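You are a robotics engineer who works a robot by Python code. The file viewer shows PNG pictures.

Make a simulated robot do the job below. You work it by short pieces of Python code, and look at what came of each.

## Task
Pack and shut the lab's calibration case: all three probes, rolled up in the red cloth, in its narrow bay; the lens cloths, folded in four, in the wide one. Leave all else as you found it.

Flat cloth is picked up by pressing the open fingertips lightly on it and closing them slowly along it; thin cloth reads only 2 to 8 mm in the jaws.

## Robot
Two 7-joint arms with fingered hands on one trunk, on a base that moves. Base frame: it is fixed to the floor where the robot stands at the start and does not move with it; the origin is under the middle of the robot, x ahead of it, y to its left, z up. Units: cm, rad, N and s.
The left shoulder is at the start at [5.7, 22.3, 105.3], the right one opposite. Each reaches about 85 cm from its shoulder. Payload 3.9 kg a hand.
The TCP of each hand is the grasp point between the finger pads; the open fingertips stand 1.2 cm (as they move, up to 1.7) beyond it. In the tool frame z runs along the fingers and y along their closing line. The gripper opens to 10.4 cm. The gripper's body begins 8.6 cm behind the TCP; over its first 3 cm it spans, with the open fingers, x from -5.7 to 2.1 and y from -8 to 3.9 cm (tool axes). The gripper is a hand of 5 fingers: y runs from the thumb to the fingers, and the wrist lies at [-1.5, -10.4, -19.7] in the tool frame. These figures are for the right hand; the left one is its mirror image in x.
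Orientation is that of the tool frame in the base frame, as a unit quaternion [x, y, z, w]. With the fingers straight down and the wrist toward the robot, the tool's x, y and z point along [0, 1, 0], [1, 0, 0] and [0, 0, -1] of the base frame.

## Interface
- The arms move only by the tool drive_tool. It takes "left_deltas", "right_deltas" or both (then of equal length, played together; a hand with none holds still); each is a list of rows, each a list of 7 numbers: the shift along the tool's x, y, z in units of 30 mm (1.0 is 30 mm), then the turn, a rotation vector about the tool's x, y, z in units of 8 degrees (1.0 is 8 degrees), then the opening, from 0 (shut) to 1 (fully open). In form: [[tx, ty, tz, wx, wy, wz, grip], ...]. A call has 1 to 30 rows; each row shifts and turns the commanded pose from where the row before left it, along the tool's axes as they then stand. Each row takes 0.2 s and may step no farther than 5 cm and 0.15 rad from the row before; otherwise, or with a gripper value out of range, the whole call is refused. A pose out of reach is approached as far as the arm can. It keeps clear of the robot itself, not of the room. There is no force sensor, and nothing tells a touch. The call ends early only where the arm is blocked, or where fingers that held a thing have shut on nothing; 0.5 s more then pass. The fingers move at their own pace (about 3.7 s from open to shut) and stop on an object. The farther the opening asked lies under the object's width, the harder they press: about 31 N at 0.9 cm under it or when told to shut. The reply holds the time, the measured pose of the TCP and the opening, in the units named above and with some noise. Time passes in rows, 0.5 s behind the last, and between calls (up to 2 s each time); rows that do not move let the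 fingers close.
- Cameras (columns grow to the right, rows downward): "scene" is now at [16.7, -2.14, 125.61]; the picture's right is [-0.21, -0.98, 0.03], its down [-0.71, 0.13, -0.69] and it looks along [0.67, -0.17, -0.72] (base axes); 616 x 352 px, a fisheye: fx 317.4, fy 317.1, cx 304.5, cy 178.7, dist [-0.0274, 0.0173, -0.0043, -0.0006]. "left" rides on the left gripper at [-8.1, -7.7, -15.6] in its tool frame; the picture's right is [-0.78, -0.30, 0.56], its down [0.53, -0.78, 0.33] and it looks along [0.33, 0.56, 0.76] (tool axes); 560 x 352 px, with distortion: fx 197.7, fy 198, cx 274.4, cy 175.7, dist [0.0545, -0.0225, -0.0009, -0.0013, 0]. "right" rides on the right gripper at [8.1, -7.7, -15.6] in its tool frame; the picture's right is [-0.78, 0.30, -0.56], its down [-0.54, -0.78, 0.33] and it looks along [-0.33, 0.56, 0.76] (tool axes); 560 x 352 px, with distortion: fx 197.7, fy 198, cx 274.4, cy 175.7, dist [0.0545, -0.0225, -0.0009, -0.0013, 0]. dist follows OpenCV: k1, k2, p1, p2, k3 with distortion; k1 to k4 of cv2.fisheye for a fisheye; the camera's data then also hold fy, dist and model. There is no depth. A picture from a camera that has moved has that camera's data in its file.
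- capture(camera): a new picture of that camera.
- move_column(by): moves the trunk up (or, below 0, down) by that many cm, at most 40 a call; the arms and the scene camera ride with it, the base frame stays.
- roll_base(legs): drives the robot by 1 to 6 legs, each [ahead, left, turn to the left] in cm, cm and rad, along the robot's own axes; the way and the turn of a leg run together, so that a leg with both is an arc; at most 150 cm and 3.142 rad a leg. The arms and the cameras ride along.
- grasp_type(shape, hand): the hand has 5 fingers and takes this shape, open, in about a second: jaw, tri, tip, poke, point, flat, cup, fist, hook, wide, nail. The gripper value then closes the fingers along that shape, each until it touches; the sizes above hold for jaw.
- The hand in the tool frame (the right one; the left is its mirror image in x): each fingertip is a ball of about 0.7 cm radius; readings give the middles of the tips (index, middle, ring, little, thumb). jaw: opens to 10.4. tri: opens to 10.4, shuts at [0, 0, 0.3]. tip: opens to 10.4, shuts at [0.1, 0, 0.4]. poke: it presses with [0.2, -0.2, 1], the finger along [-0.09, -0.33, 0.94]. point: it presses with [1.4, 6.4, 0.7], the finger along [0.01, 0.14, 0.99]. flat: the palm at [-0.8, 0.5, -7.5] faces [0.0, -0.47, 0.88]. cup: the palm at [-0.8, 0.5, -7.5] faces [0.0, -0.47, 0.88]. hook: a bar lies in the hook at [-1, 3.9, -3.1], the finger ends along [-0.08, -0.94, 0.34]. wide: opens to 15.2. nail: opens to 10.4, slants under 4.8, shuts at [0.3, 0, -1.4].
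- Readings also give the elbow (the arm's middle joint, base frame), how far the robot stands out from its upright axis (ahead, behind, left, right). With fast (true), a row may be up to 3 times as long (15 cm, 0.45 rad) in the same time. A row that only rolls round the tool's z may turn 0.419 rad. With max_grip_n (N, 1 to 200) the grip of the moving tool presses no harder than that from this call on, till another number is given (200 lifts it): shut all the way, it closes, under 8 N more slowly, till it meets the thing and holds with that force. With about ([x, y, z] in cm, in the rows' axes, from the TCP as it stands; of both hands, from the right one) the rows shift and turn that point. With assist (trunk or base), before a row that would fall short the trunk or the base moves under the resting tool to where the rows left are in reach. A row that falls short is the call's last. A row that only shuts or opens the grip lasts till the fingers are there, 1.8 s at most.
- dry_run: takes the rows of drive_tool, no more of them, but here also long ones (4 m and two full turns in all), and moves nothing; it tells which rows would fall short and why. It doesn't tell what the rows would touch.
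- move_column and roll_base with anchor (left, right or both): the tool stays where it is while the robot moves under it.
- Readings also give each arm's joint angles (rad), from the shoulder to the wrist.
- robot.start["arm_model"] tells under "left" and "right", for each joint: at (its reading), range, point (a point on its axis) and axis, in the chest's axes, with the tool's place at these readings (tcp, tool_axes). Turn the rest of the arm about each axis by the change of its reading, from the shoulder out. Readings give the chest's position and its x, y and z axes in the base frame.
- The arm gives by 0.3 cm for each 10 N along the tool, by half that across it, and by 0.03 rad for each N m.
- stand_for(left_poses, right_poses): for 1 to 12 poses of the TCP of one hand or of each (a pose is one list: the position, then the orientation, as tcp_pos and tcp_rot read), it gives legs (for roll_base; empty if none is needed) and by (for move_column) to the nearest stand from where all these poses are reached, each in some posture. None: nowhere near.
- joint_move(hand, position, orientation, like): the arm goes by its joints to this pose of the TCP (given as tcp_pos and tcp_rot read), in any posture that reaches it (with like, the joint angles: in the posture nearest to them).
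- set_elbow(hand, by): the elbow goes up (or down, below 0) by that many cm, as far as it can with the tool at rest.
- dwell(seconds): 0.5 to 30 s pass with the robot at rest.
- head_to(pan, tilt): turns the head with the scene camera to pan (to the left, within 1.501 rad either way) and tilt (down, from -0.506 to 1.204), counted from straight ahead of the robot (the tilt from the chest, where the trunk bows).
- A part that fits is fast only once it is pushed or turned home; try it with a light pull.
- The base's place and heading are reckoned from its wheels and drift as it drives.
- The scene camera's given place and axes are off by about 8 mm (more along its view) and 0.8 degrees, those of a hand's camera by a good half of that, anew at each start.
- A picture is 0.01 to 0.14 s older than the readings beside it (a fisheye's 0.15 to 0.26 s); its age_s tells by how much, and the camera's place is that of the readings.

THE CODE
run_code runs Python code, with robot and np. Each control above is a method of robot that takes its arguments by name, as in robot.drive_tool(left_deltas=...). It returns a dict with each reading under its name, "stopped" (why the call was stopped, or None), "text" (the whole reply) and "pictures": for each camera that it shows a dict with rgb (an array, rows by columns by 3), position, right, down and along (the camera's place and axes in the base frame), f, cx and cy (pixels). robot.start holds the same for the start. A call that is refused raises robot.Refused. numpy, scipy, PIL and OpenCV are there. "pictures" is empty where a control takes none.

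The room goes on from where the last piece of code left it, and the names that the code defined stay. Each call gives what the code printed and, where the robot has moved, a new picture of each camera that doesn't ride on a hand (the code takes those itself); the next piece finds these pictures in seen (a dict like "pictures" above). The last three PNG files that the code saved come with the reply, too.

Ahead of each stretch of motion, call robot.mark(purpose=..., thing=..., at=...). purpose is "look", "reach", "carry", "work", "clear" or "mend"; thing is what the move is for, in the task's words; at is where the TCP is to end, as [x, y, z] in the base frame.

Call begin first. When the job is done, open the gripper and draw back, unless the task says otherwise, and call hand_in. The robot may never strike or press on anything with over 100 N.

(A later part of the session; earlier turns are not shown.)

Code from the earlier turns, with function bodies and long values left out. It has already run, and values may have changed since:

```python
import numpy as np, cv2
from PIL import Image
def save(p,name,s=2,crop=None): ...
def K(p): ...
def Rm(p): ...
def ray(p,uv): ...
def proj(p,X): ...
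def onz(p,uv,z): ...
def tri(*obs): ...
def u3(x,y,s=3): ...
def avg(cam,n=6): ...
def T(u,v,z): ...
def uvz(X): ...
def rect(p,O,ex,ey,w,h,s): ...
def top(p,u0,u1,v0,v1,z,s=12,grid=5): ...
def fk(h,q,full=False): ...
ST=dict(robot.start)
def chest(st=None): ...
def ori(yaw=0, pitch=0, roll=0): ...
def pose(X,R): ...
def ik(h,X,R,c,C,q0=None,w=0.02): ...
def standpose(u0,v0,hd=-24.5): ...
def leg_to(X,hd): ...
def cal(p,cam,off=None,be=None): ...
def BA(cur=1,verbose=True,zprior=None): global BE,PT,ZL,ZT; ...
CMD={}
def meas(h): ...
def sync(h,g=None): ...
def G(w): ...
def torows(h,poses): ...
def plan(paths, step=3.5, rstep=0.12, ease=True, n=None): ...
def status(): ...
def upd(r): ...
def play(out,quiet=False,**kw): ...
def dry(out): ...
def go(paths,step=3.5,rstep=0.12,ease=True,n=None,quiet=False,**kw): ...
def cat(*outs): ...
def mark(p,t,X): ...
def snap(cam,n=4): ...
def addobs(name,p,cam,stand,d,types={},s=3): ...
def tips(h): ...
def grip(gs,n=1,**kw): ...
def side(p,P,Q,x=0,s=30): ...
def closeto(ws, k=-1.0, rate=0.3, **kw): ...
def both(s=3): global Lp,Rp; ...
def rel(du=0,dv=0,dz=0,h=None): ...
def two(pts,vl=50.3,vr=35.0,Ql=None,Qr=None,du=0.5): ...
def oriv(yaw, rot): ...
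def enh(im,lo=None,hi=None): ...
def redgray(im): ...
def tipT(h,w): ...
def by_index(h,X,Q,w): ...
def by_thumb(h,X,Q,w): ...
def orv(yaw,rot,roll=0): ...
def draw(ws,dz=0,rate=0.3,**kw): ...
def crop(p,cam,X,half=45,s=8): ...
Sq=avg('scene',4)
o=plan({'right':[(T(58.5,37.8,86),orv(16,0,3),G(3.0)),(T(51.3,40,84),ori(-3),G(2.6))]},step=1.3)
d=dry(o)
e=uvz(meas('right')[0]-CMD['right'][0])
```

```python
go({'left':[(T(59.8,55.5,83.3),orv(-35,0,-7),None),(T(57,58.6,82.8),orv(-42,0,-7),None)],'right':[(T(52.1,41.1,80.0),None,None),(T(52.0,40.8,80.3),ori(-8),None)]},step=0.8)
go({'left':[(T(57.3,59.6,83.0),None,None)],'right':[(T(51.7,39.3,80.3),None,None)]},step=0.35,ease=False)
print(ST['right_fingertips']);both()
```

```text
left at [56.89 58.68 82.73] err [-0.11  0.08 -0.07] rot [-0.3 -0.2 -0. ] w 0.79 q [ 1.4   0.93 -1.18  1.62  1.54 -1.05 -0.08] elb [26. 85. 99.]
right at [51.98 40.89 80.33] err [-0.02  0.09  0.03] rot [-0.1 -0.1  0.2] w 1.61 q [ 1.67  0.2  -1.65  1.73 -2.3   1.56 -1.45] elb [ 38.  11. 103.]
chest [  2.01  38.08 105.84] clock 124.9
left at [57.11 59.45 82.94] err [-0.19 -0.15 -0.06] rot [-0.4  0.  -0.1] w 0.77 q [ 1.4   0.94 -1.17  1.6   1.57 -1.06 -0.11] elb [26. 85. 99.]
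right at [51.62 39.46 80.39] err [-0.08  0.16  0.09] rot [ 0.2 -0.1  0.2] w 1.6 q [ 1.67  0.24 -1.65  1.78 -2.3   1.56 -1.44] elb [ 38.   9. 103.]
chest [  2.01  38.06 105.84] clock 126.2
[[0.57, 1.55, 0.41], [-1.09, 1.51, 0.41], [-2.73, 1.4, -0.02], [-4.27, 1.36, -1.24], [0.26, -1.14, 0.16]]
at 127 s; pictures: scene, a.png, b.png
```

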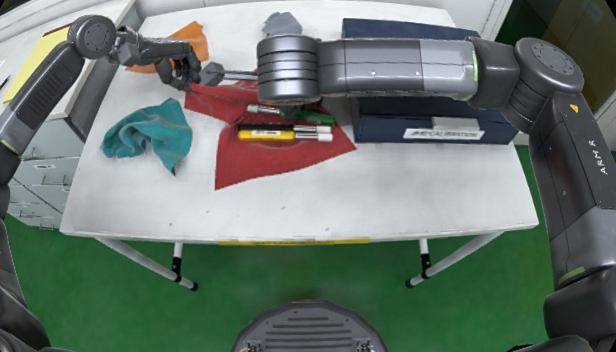

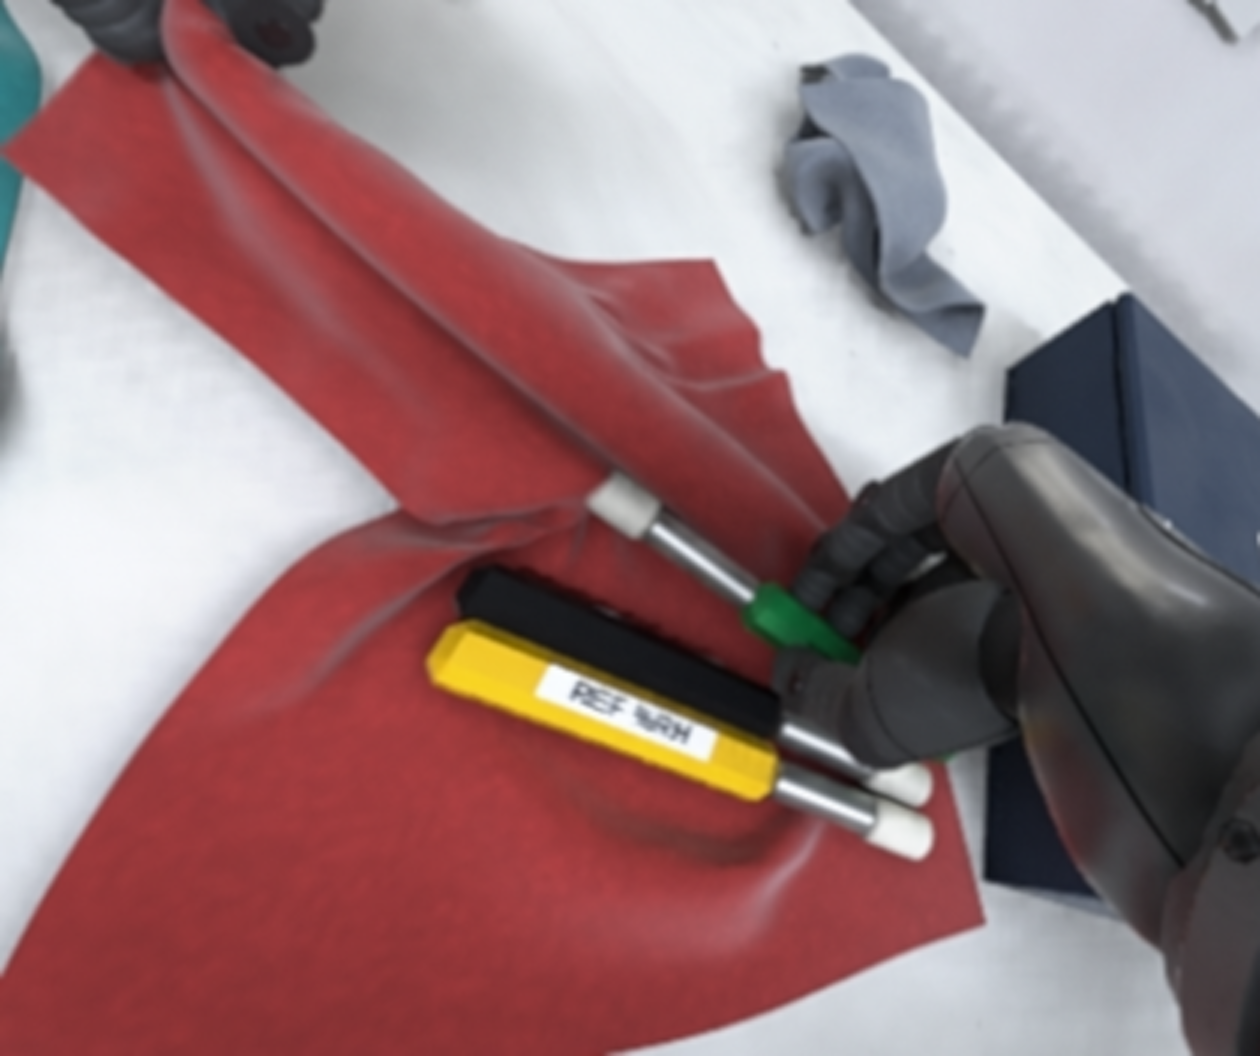

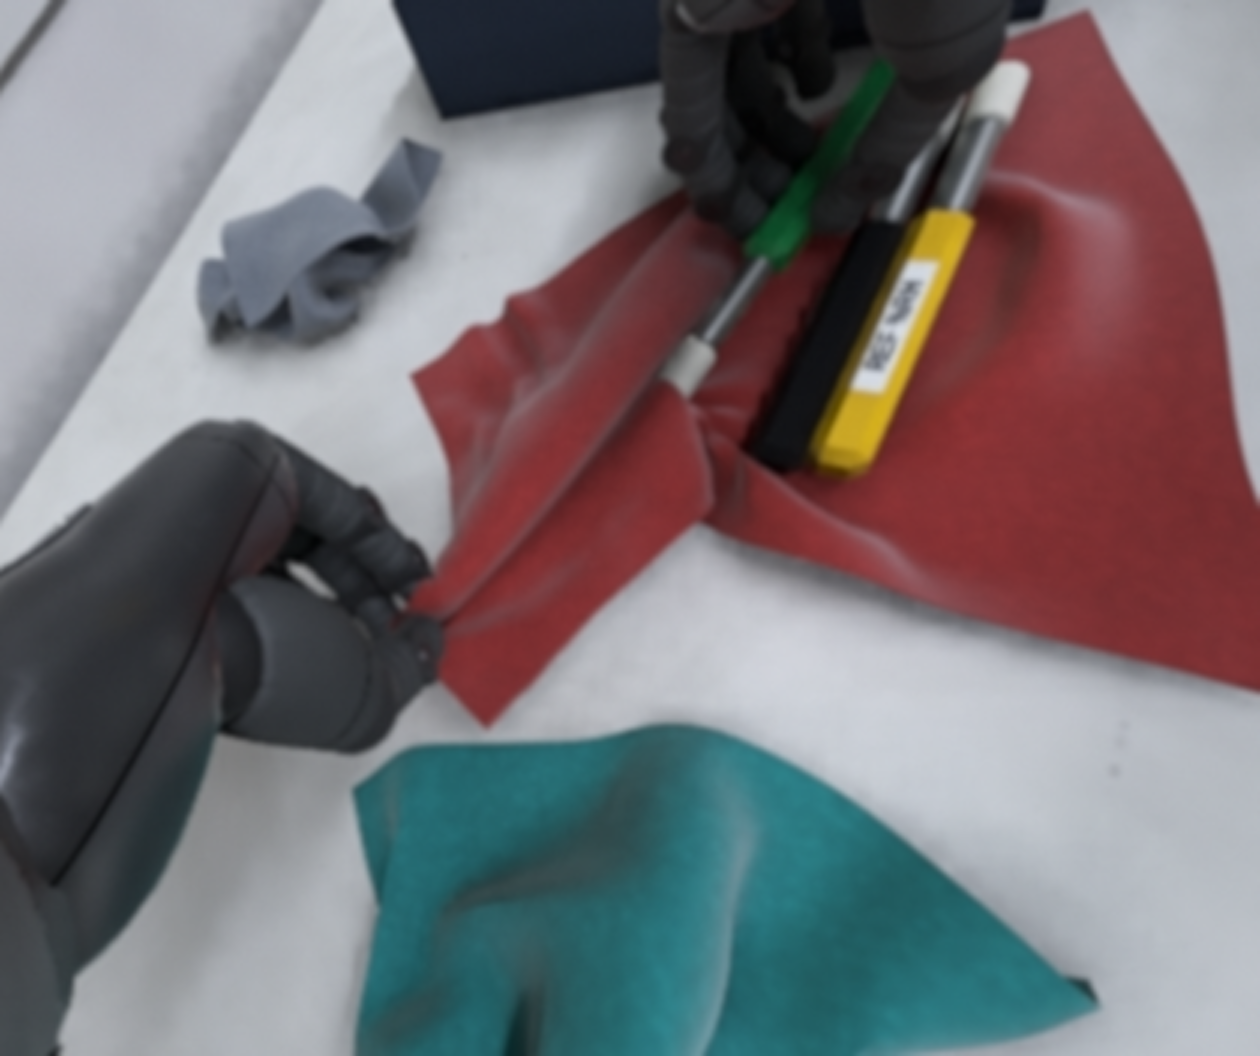

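```python
go({'left':[(T(57.5,60.6,83.1),None,None)],'right':[(T(51.55,38.5,80.4),None,None)]},step=0.2,ease=False)
print(ST['right_fingertips']);both()
```

```text
left at [57.39 60.66 83.03] err [-0.11  0.06 -0.07] rot [ 0.   0.  -0.1] w 0.79 q [ 1.4   0.95 -1.16  1.58  1.58 -1.08 -0.14] elb [26. 85. 99.]
right at [51.46 38.46 80.44] err [-0.09 -0.04  0.04] rot [-0.1 -0.1  0.2] w 1.59 q [ 1.67  0.27 -1.66  1.81 -2.3   1.56 -1.45] elb [ 37.   8. 103.]
chest [  2.    38.07 105.84] clock 130.2
[[0.57, 1.55, 0.41], [-1.09, 1.51, 0.41], [-2.73, 1.4, -0.02], [-4.27, 1.36, -1.24], [0.07, -1.08, 0.19]]
at 131 s; pictures: scene, a.png, b.png
```

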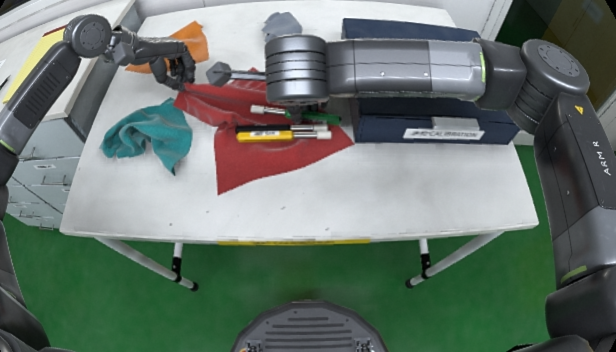

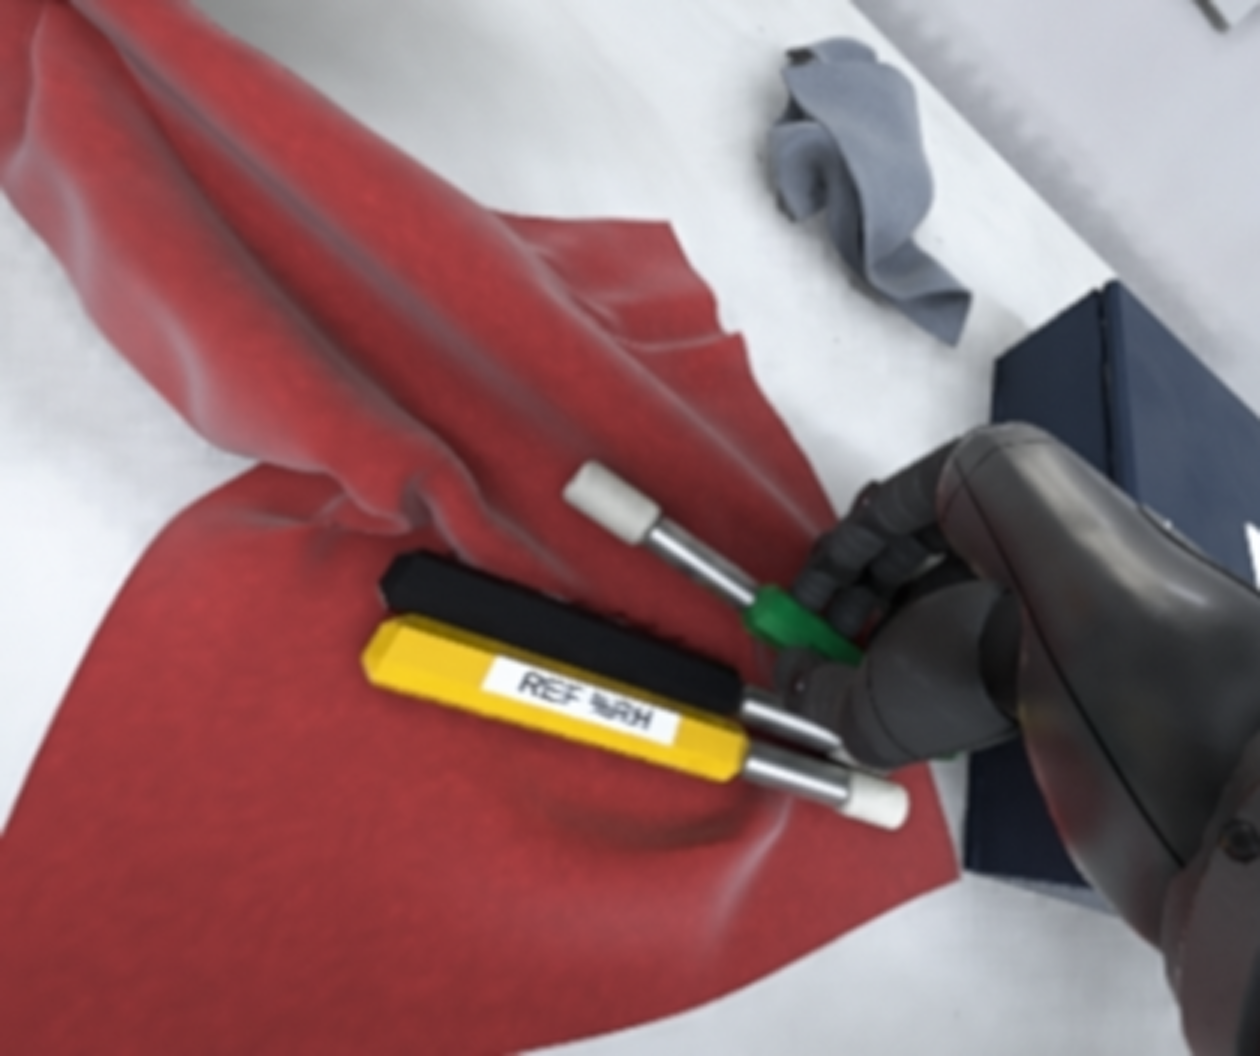

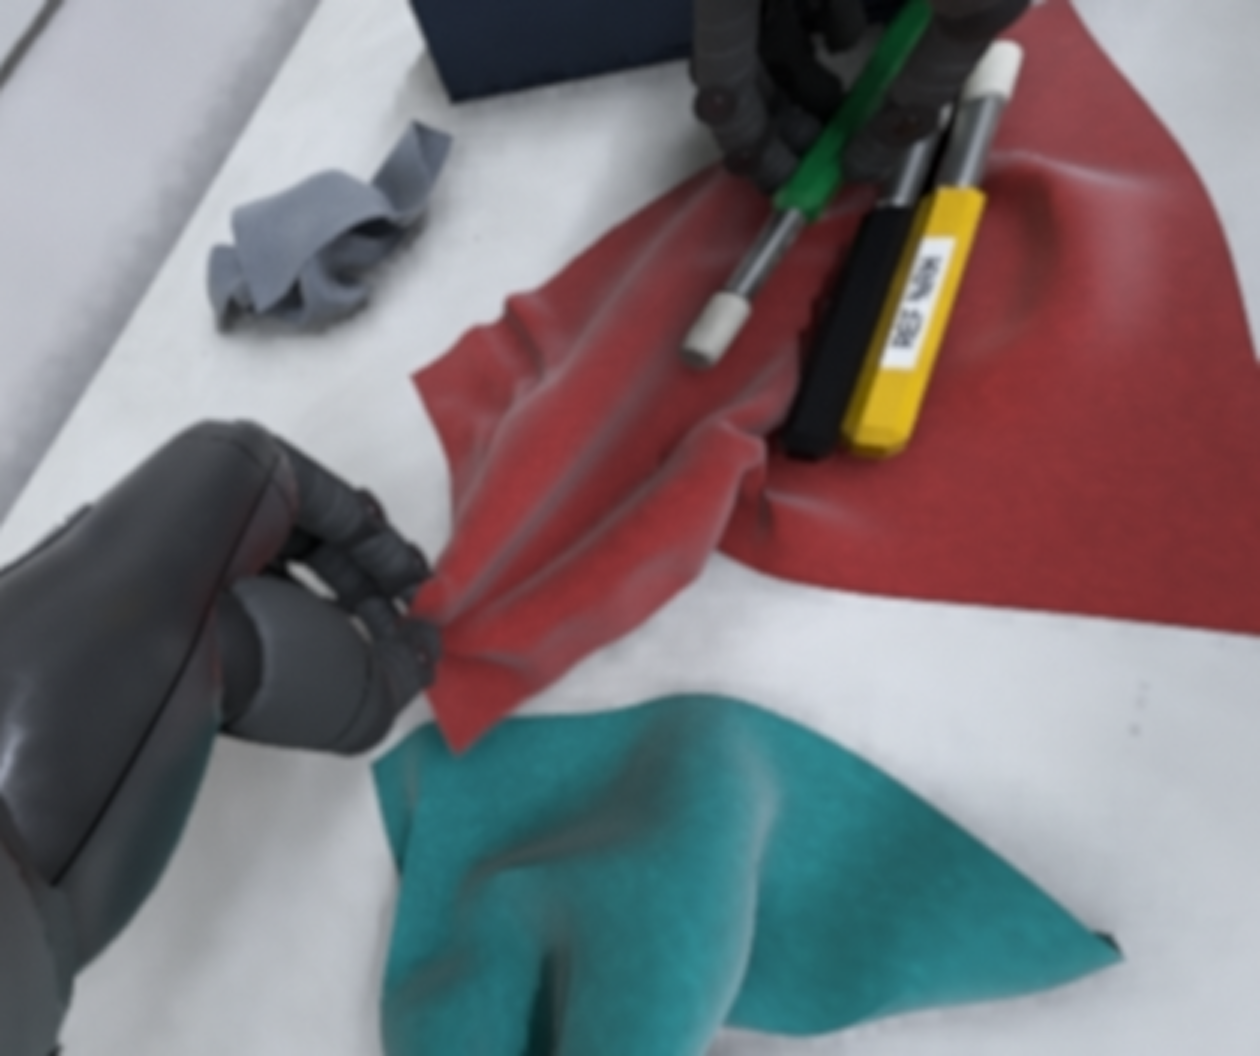

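```python
mark('mend','red cloth, laid flat again',T(66,49.5,81.5))
go({'left':[(T(62,56,83.5),orv(-35,0,-5),None),(T(66,49.5,81.5),orv(-22,0,-3),None)],'right':[(T(50.5,39,83),None,None),(T(49.5,39.5,84),ori(0),None)]},step=0.9)
both()
Image.fromarray(np.hstack([top(cal(Lp,'left'),32,74,24,60,78.5,20,2),top(cal(Rp,'right'),32,74,24,60,78.5,20,2)])).save('c.png')
```

```text
left at [65.87 49.48 81.46] err [-0.13 -0.02 -0.04] rot [-0.1  0.2 -0.1] w 0.55 q [ 1.49  0.56 -1.29  1.37  1.11 -1.06  0.46] elb [34. 76. 99.]
right at [49.39 39.47 84.13] err [-0.11 -0.03  0.13] rot [-0.2 -0.  -0.1] w 1.59 q [ 1.73  0.29 -1.61  1.89 -2.23  1.55 -1.53] elb [ 37.   8. 105.]
chest [  2.    38.   105.94] clock 135.1
at 135 s; pictures: scene, a.png, b.png, c.png
```

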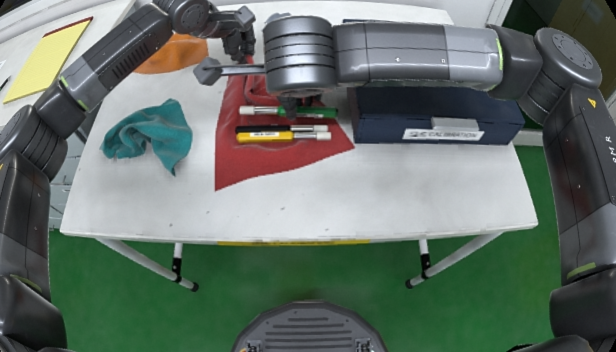

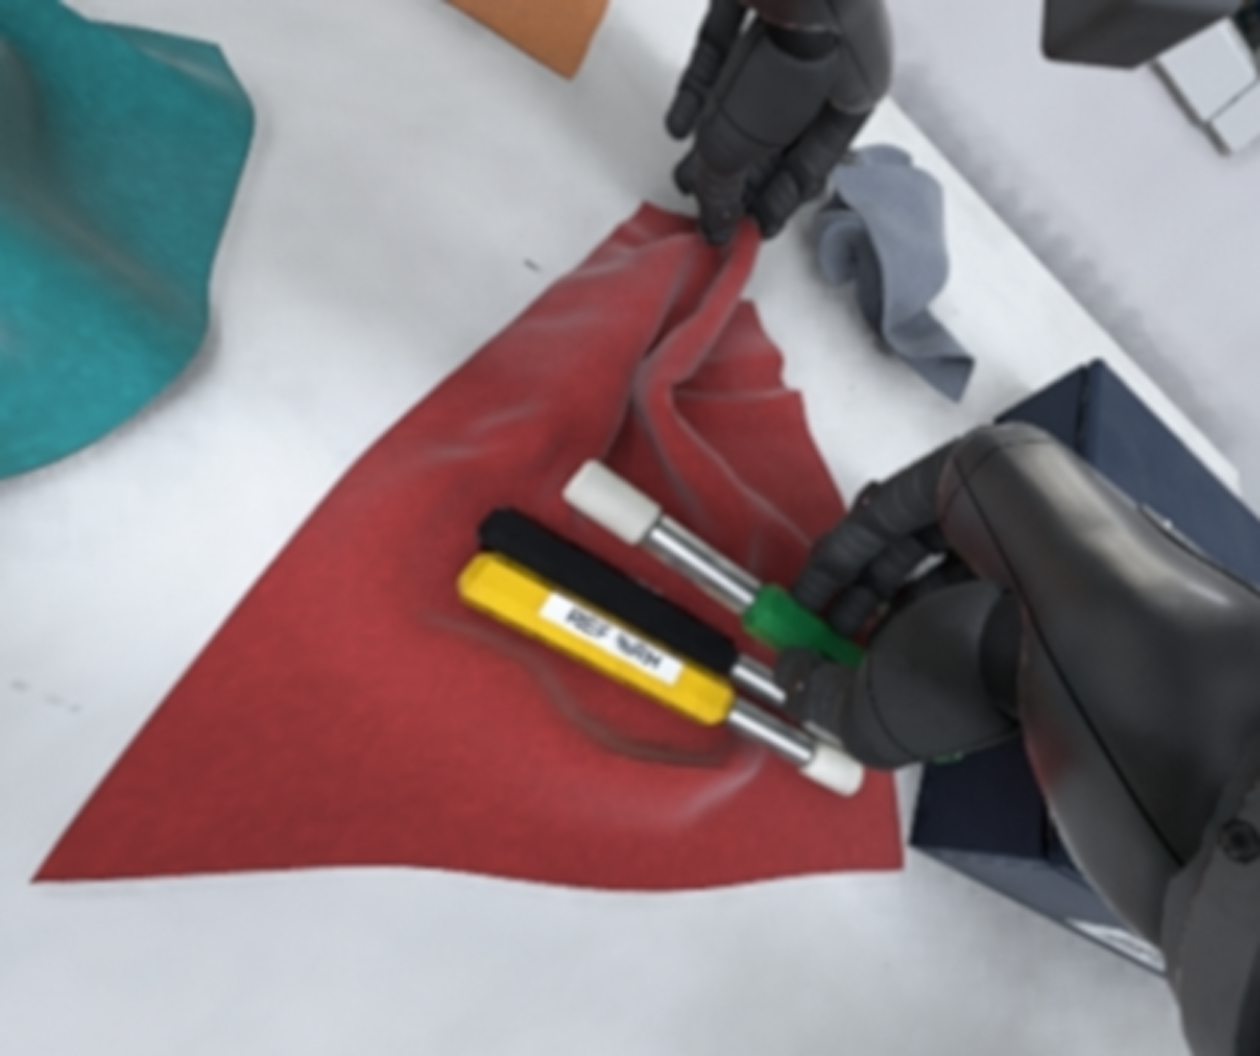

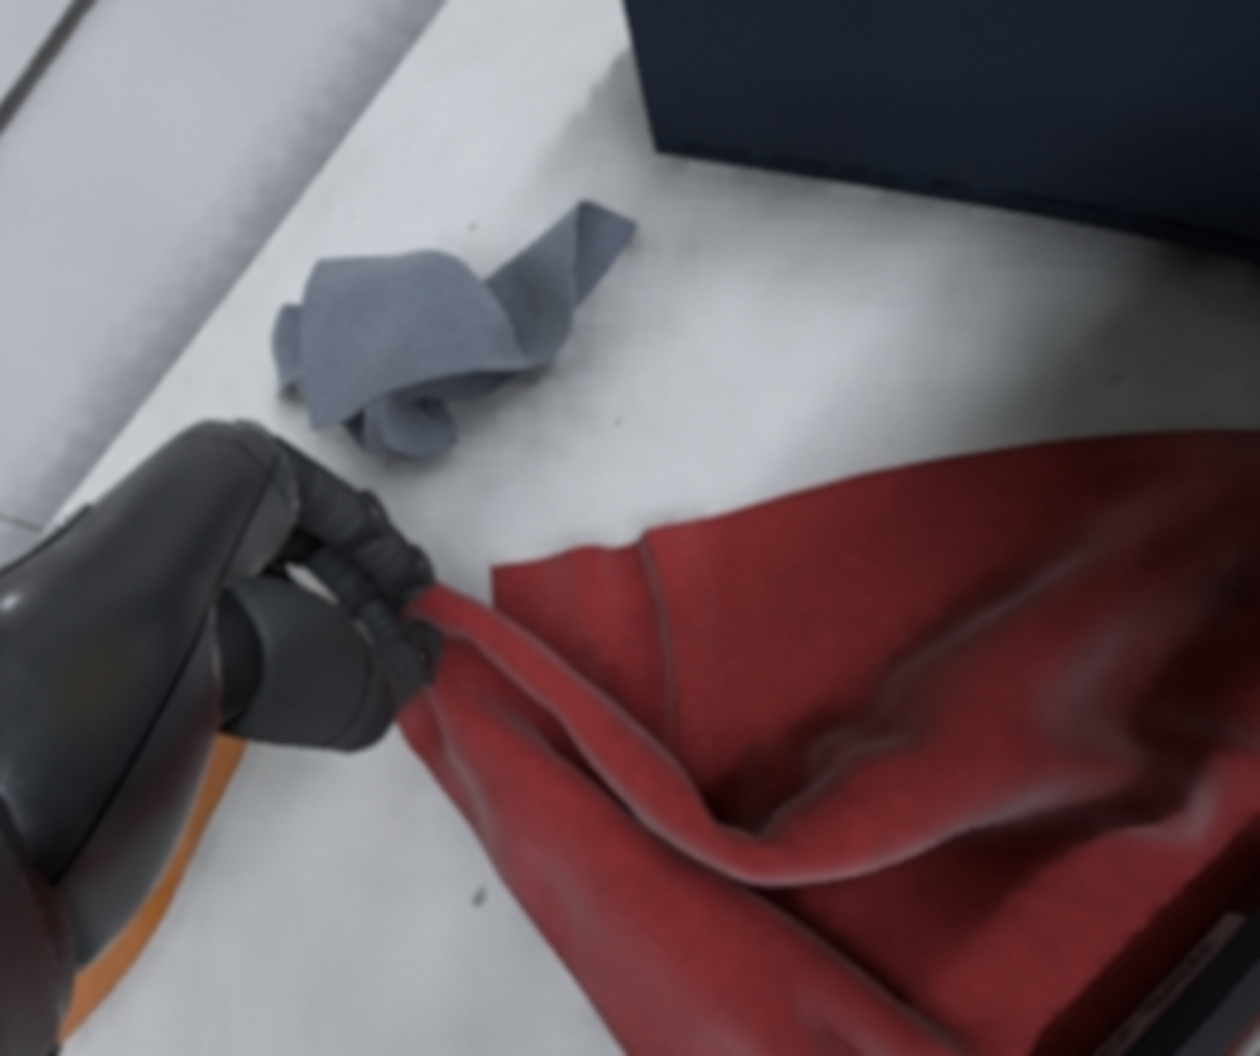

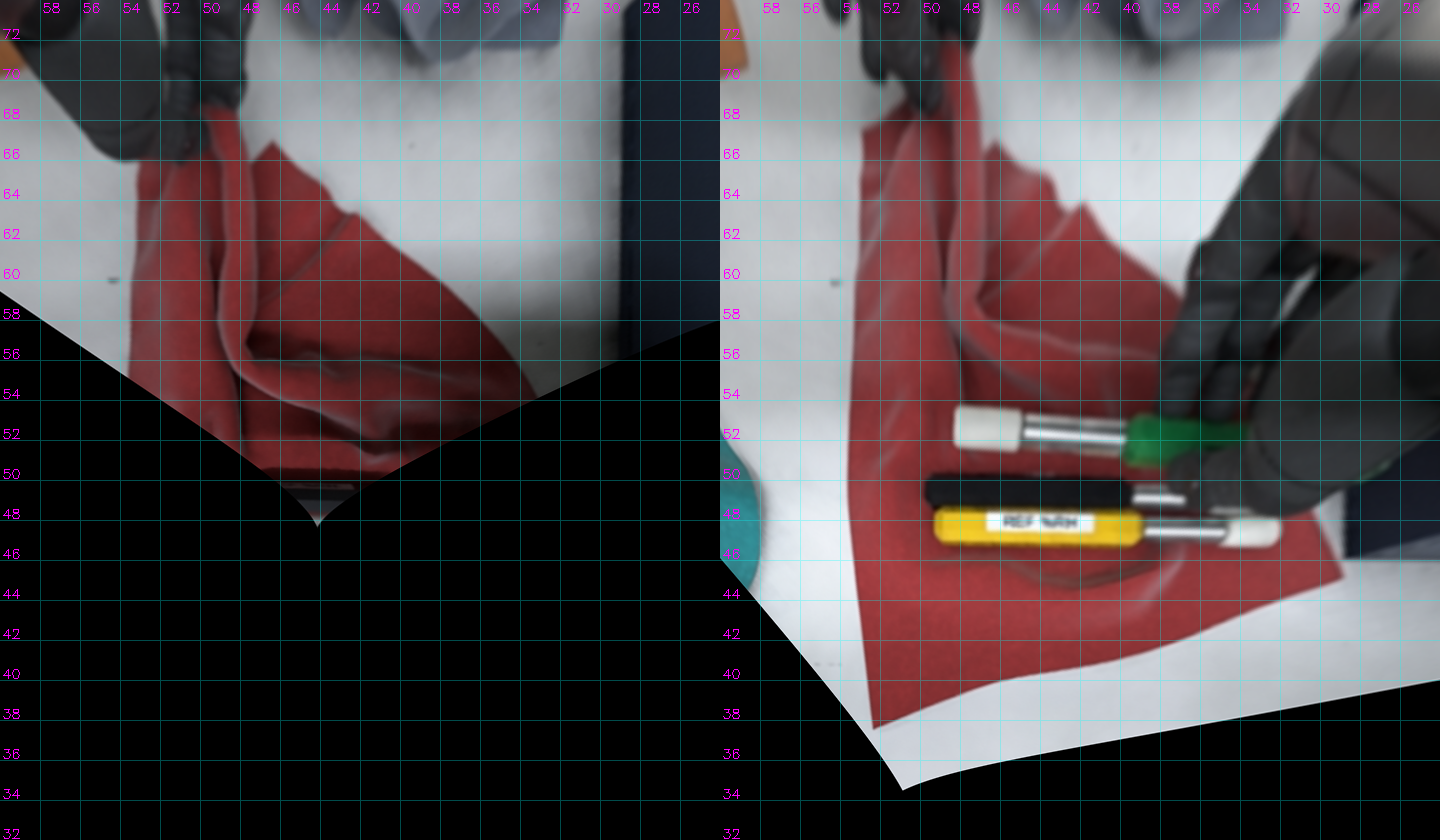

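```python
mark('mend','green probe beside the others',T(52.6,40.3,79.9))
go({'right':[(T(52.3,40.2,82),ori(2),None),(T(52.6,40.3,79.85),None,None)],'left':[(T(66,51.5,82),None,None),(T(66,54,82.5),orv(-30,0,-5),None)]},step=0.8,quiet=True)
grip({'right':G(2.5)},quiet=True)
mark('mend','far right corner of the red cloth',T(63,43,79))
o=plan({'right':[(T(52.8,40.2,83),None,G(2.6)),(T(61,41,85),ori(35),G(5))]},step=1.5); d=dry(o)
if 'every row' in d['text']: play(o)
both()
Image.fromarray(np.hstack([top(cal(Lp,'left'),40,76,26,62,78.5,20,2),top(cal(Rp,'right'),40,76,26,62,78.5,20,2)])).save('c.png')
```

```text
DRY 10 every row is in reach
right fingertips at the last pose, as now bent (base frame): [[74.2, 12.9, 84.7], [74.5, 11.3, 84.8], [74.8, 9.6, 85.1], [75.3, 8.2, 86.3], [70.4, 11.6, 84.8]]
left at [65.86 54.06 82.45] err [-0.14  0.06 -0.05] rot [ 0.2 -0.   0.2] w 0.52 q [ 1.5   0.65 -1.25  1.32  1.34 -1.03  0.14] elb [33. 78. 99.]
right at [60.93 40.92 85.05] err [-0.07 -0.08  0.05] rot [-0.1 -0.1 -0.4] w 4.97 q [ 1.73  0.29 -1.56  1.4  -1.93  1.02 -2.55] elb [ 37.   8. 105.]
chest [  2.1   38.02 105.76] clock 141.7
at 142 s; pictures: scene, a.png, b.png, c.png
```

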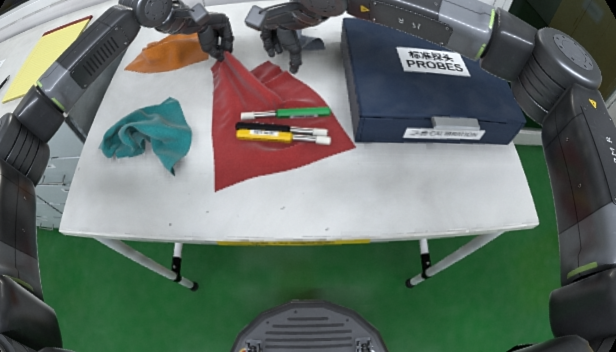

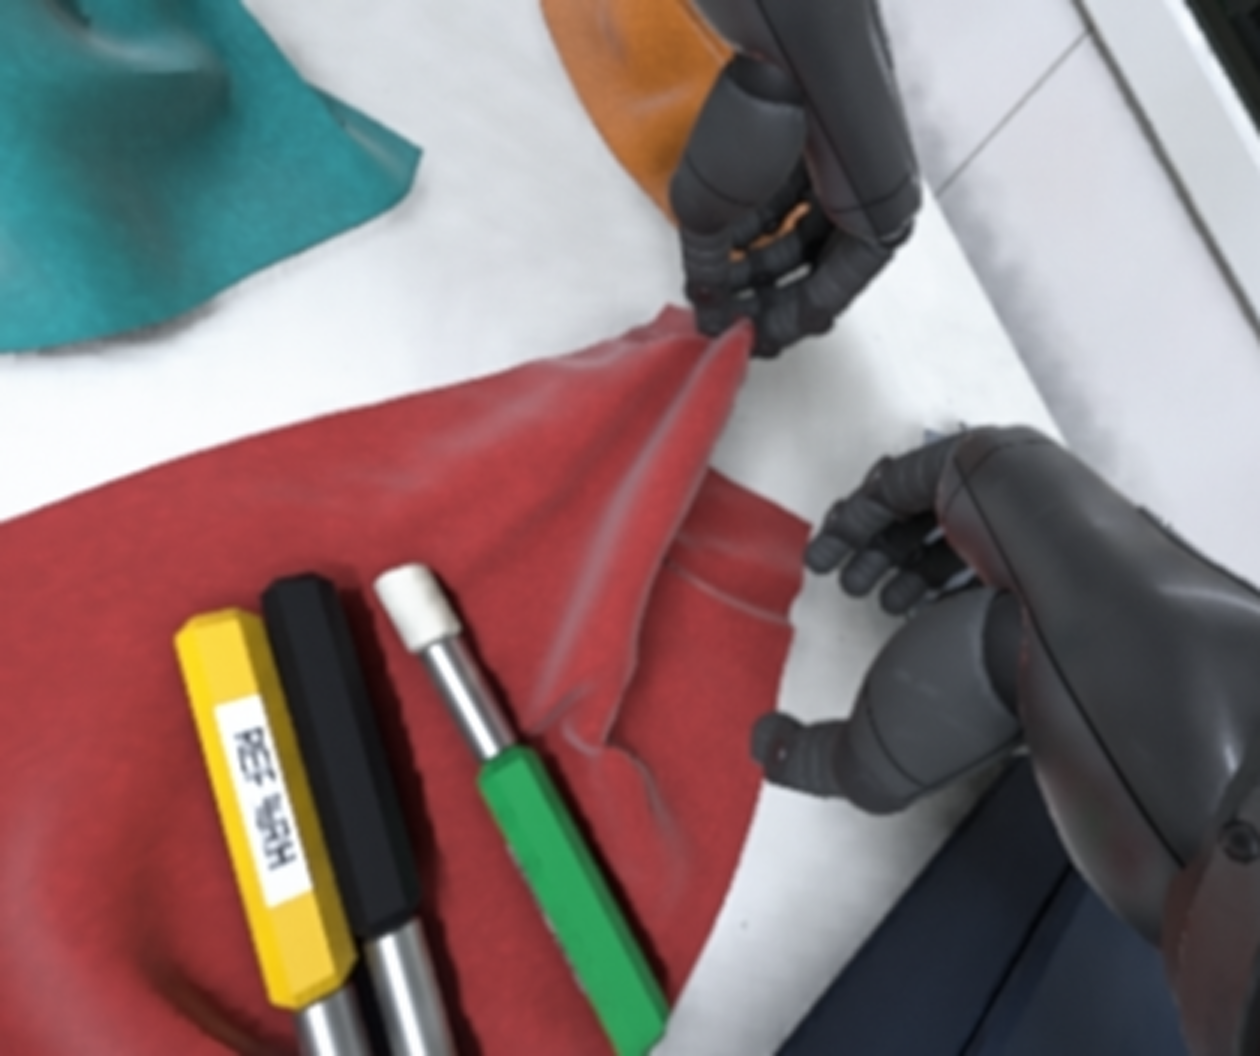

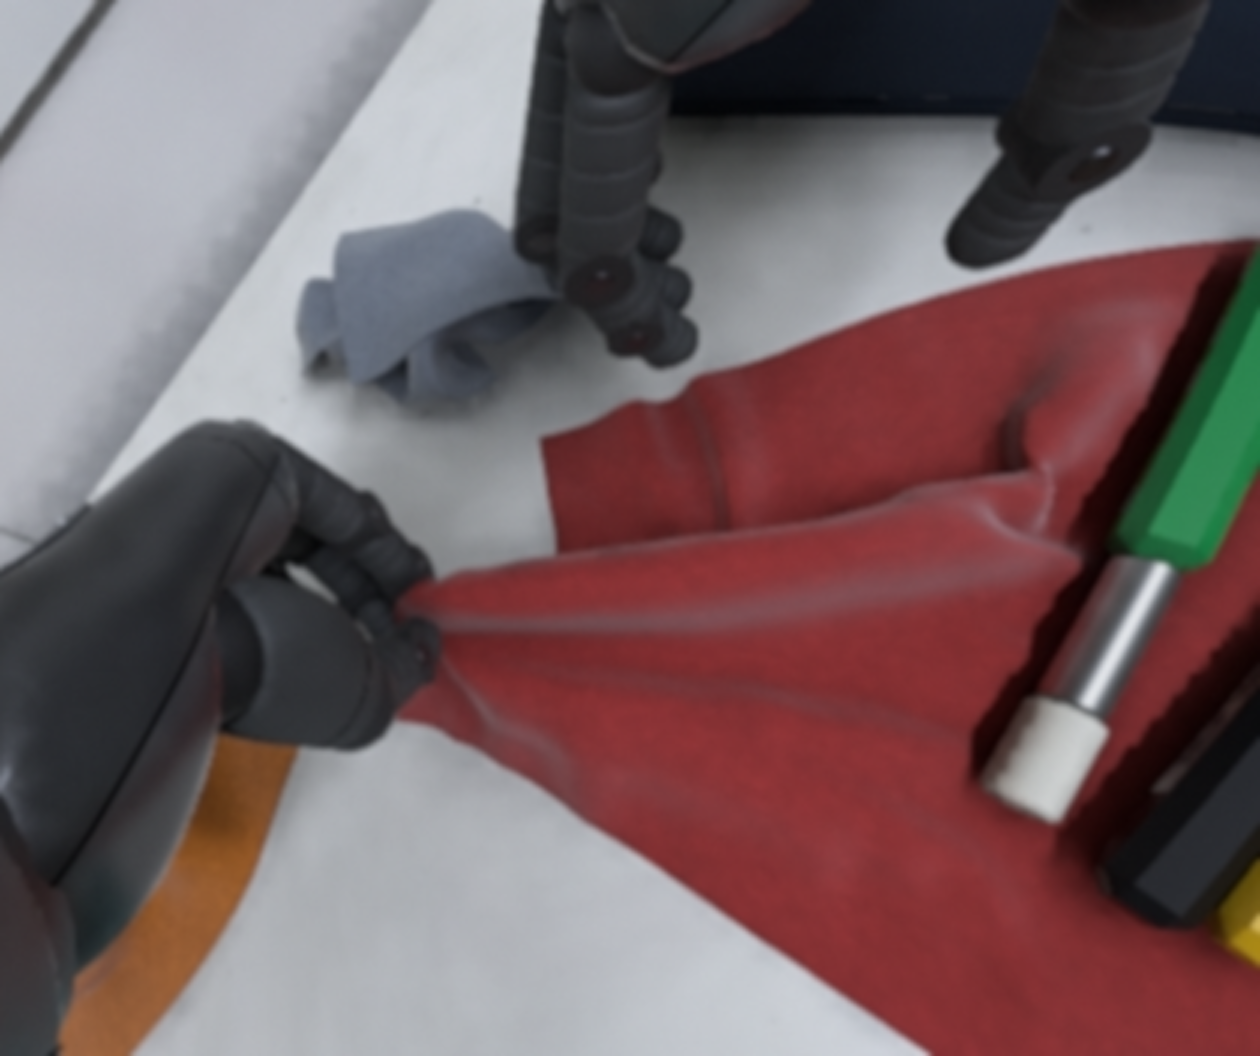

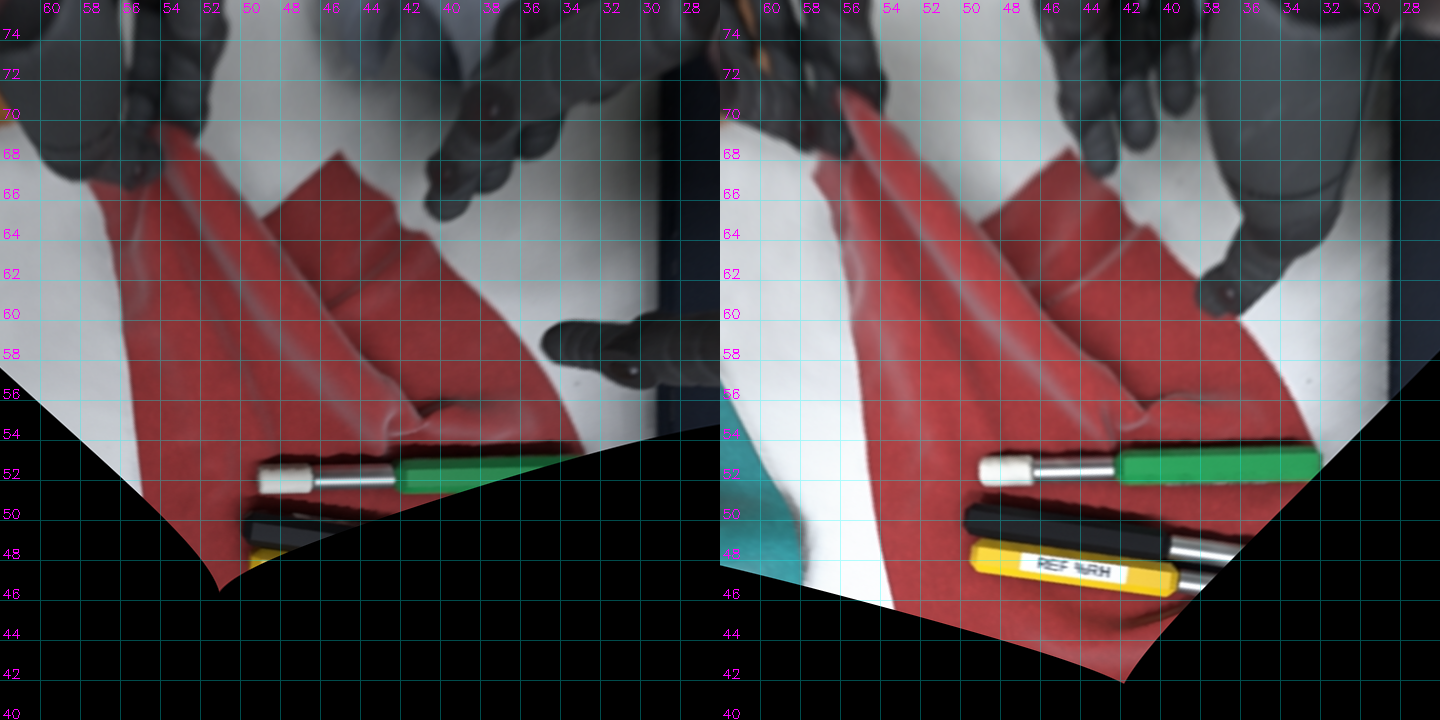

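```python
o=plan({'left':[(T(64,58,83),orv(-30,0,-8),None)],'right':[(T(64.3,43.8,82),ori(35,0.5),G(4.4))]},step=0.8); d=dry(o)
if 'every row' in d['text']: play(o)
both()
def tops(u0,u1,v0,v1,z=78.3,s=20,name='c.png',hs=('left','right')):
    ims=[]
    for p,c in((Lp,'left'),(Rp,'right')):
        im=top(cal(p,c),u0,u1,v0,v1,z,s,2)
        for h in hs:
            for i,t in enumerate(uvz(tips(h))): cv2.circle(im,(int((v1-t[1])*s),int((u1-t[0])*s)),int(0.7*s),(255,255,0) if i<4 else (0,255,0),1)
        ims.append(im)
    Image.fromarray(np.hstack(ims)).save(name)
tops(44,76,28,64)
```

```text
DRY 8 every row is in reach
left fingertips at the last pose, as now bent (base frame): [[82.2, 25.2, 82.8], [83.5, 26.2, 82.5], [84.6, 27.4, 82.6], [86.1, 28.2, 83.6], [82.2, 26.3, 83.0]]
right fingertips at the last pose, as now bent (base frame): [[79.6, 14.3, 81.7], [79.9, 12.7, 81.7], [80.2, 11.0, 82.1], [80.7, 9.6, 83.3], [73.3, 12.6, 81.7]]
left at [63.85 58.03 82.95] err [-0.15  0.03 -0.05] rot [ 0.1 -0.2  0.2] w 0.52 q [ 1.46  0.77 -1.2   1.39  1.43 -1.04  0.08] elb [30. 81. 99.]
right at [64.24 43.74 82.07] err [-0.06 -0.06  0.07] rot [ 0.1 -0.2 -0.1] w 4.49 q [ 1.67  0.16 -1.57  1.17 -1.92  0.93 -2.65] elb [ 38.  12. 103.]
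chest [  2.11  38.06 105.76] clock 144.5
at 145 s; pictures: scene, a.png, b.png, c.png
```

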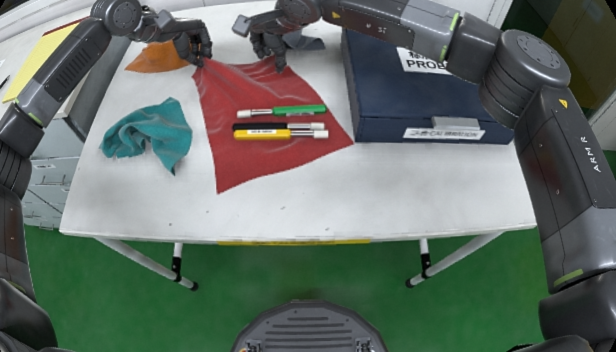

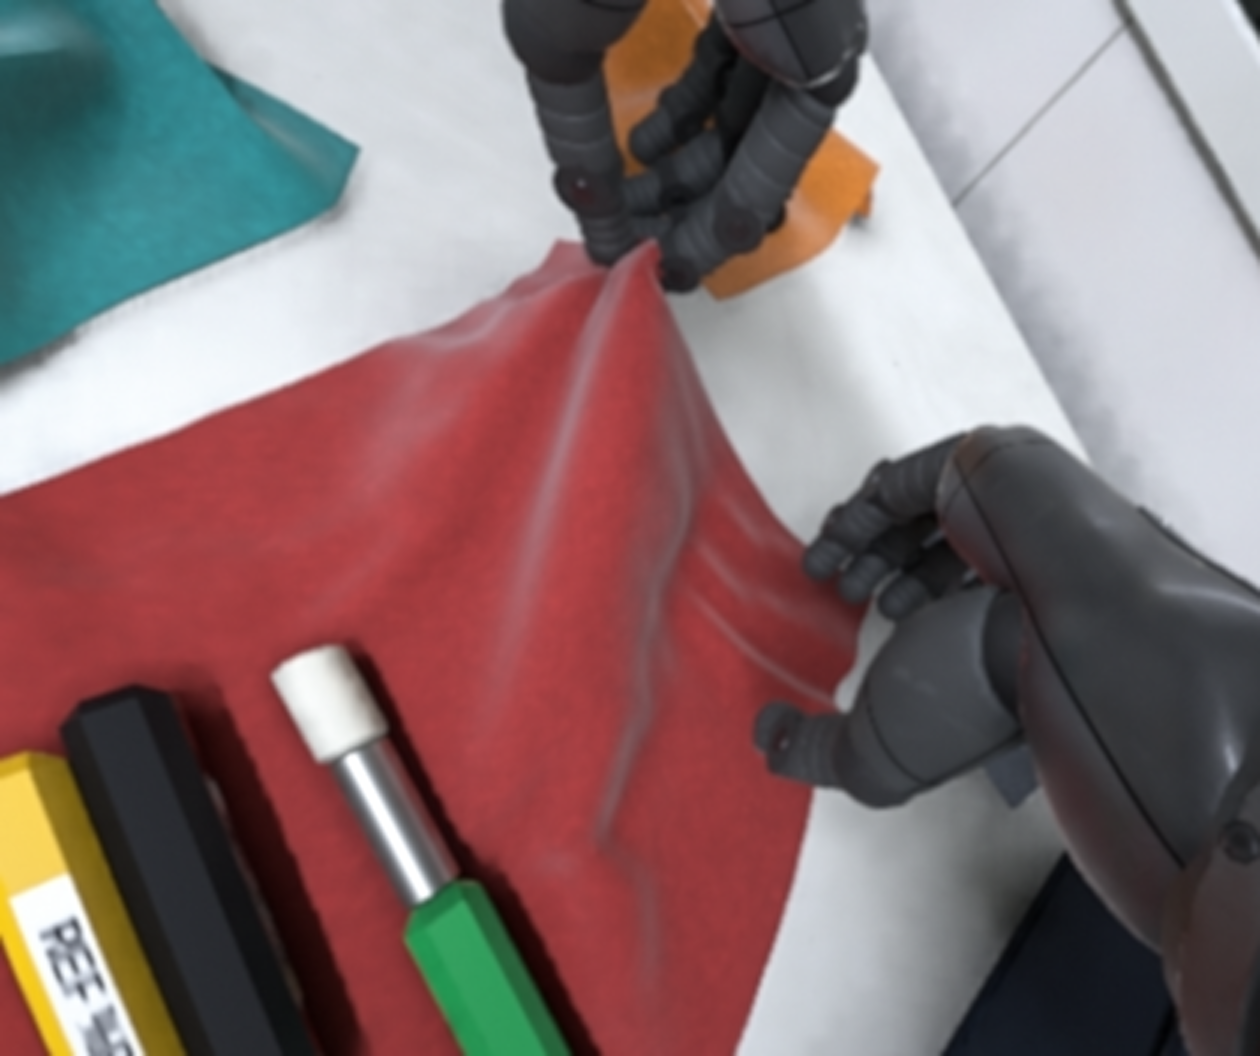

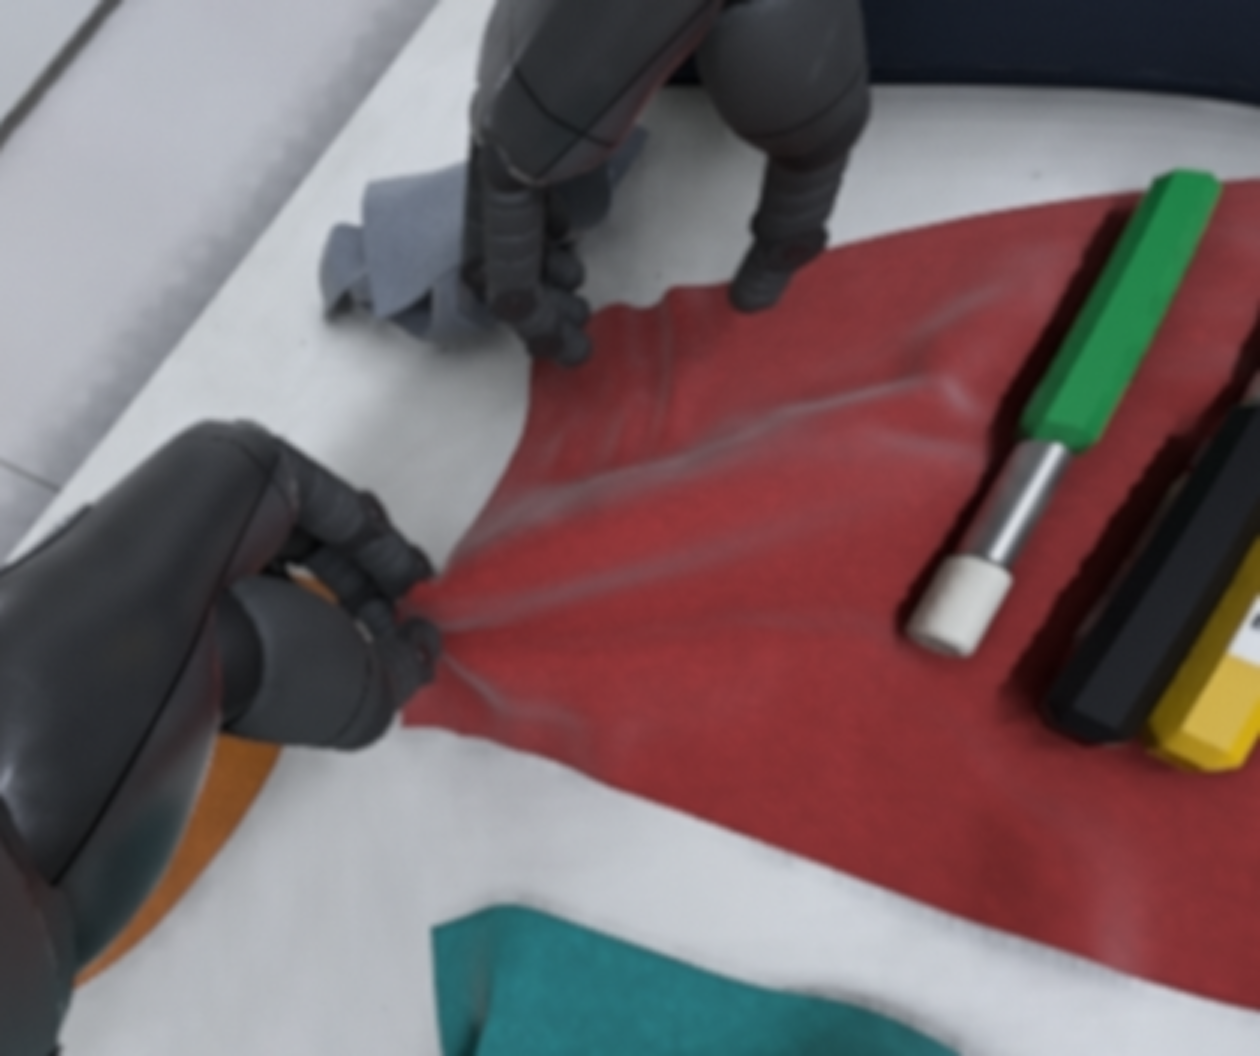

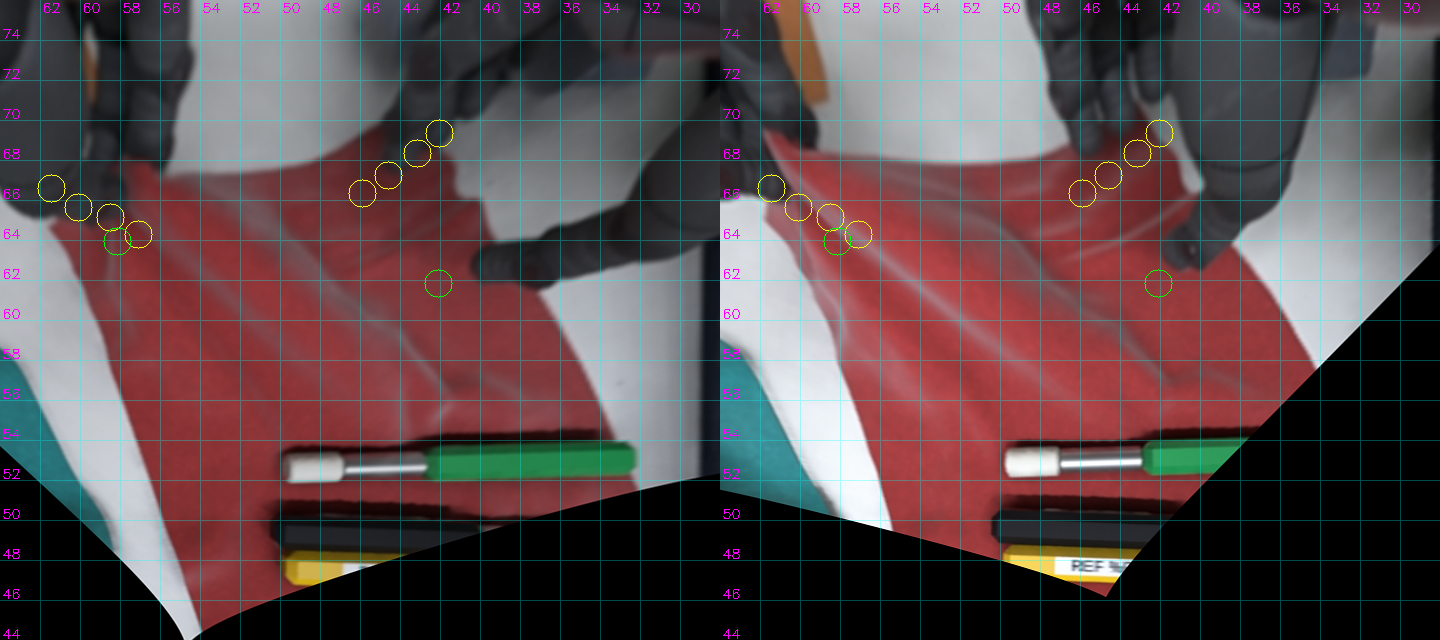

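```python
mark('mend','three probes, set parallel to the near edge of the red cloth',T(51.4,44.8,79.7))
o=plan({'left':[(T(64.3,58.5,82),None,None),(T(64.8,58.8,80.6),None,None)],'right':[(T(57,42,84.5),ori(15),G(7)),(T(50.2,41.4,82.5),ori(0),G(8.4))]},step=1.5); d=dry(o)
if 'every row' in d['text']: play(o)
both(); tops(36,66,26,62,79,hs=('right',))
```

```text
DRY 13 every row is in reach
left fingertips at the last pose, as now bent (base frame): [[83.2, 25.6, 80.3], [84.6, 26.5, 80.1], [85.7, 27.8, 80.2], [87.1, 28.6, 81.2], [83.3, 26.7, 80.5]]
right fingertips at the last pose, as now bent (base frame): [[65.6, 16.2, 82.1], [64.9, 14.6, 82.1], [64.3, 13.0, 82.5], [63.8, 11.6, 83.7], [60.0, 18.1, 82.2]]
left at [64.67 58.73 80.51] err [-0.13 -0.07 -0.09] rot [ 0.1 -0.2  0.2] w 0.52 q [ 1.42  0.75 -1.2   1.32  1.43 -1.01  0.02] elb [30. 81. 98.]
right at [50.1  41.36 82.54] err [-0.1  -0.04  0.04] rot [ 0.3 -0.3  0.2] w 8.36 q [ 1.73  0.24 -1.65  1.83 -2.25  1.51 -1.51] elb [ 38.   9. 105.]
chest [  2.06  38.06 105.76] clock 148.0
at 148 s; pictures: scene, a.png, b.png, c.png
```

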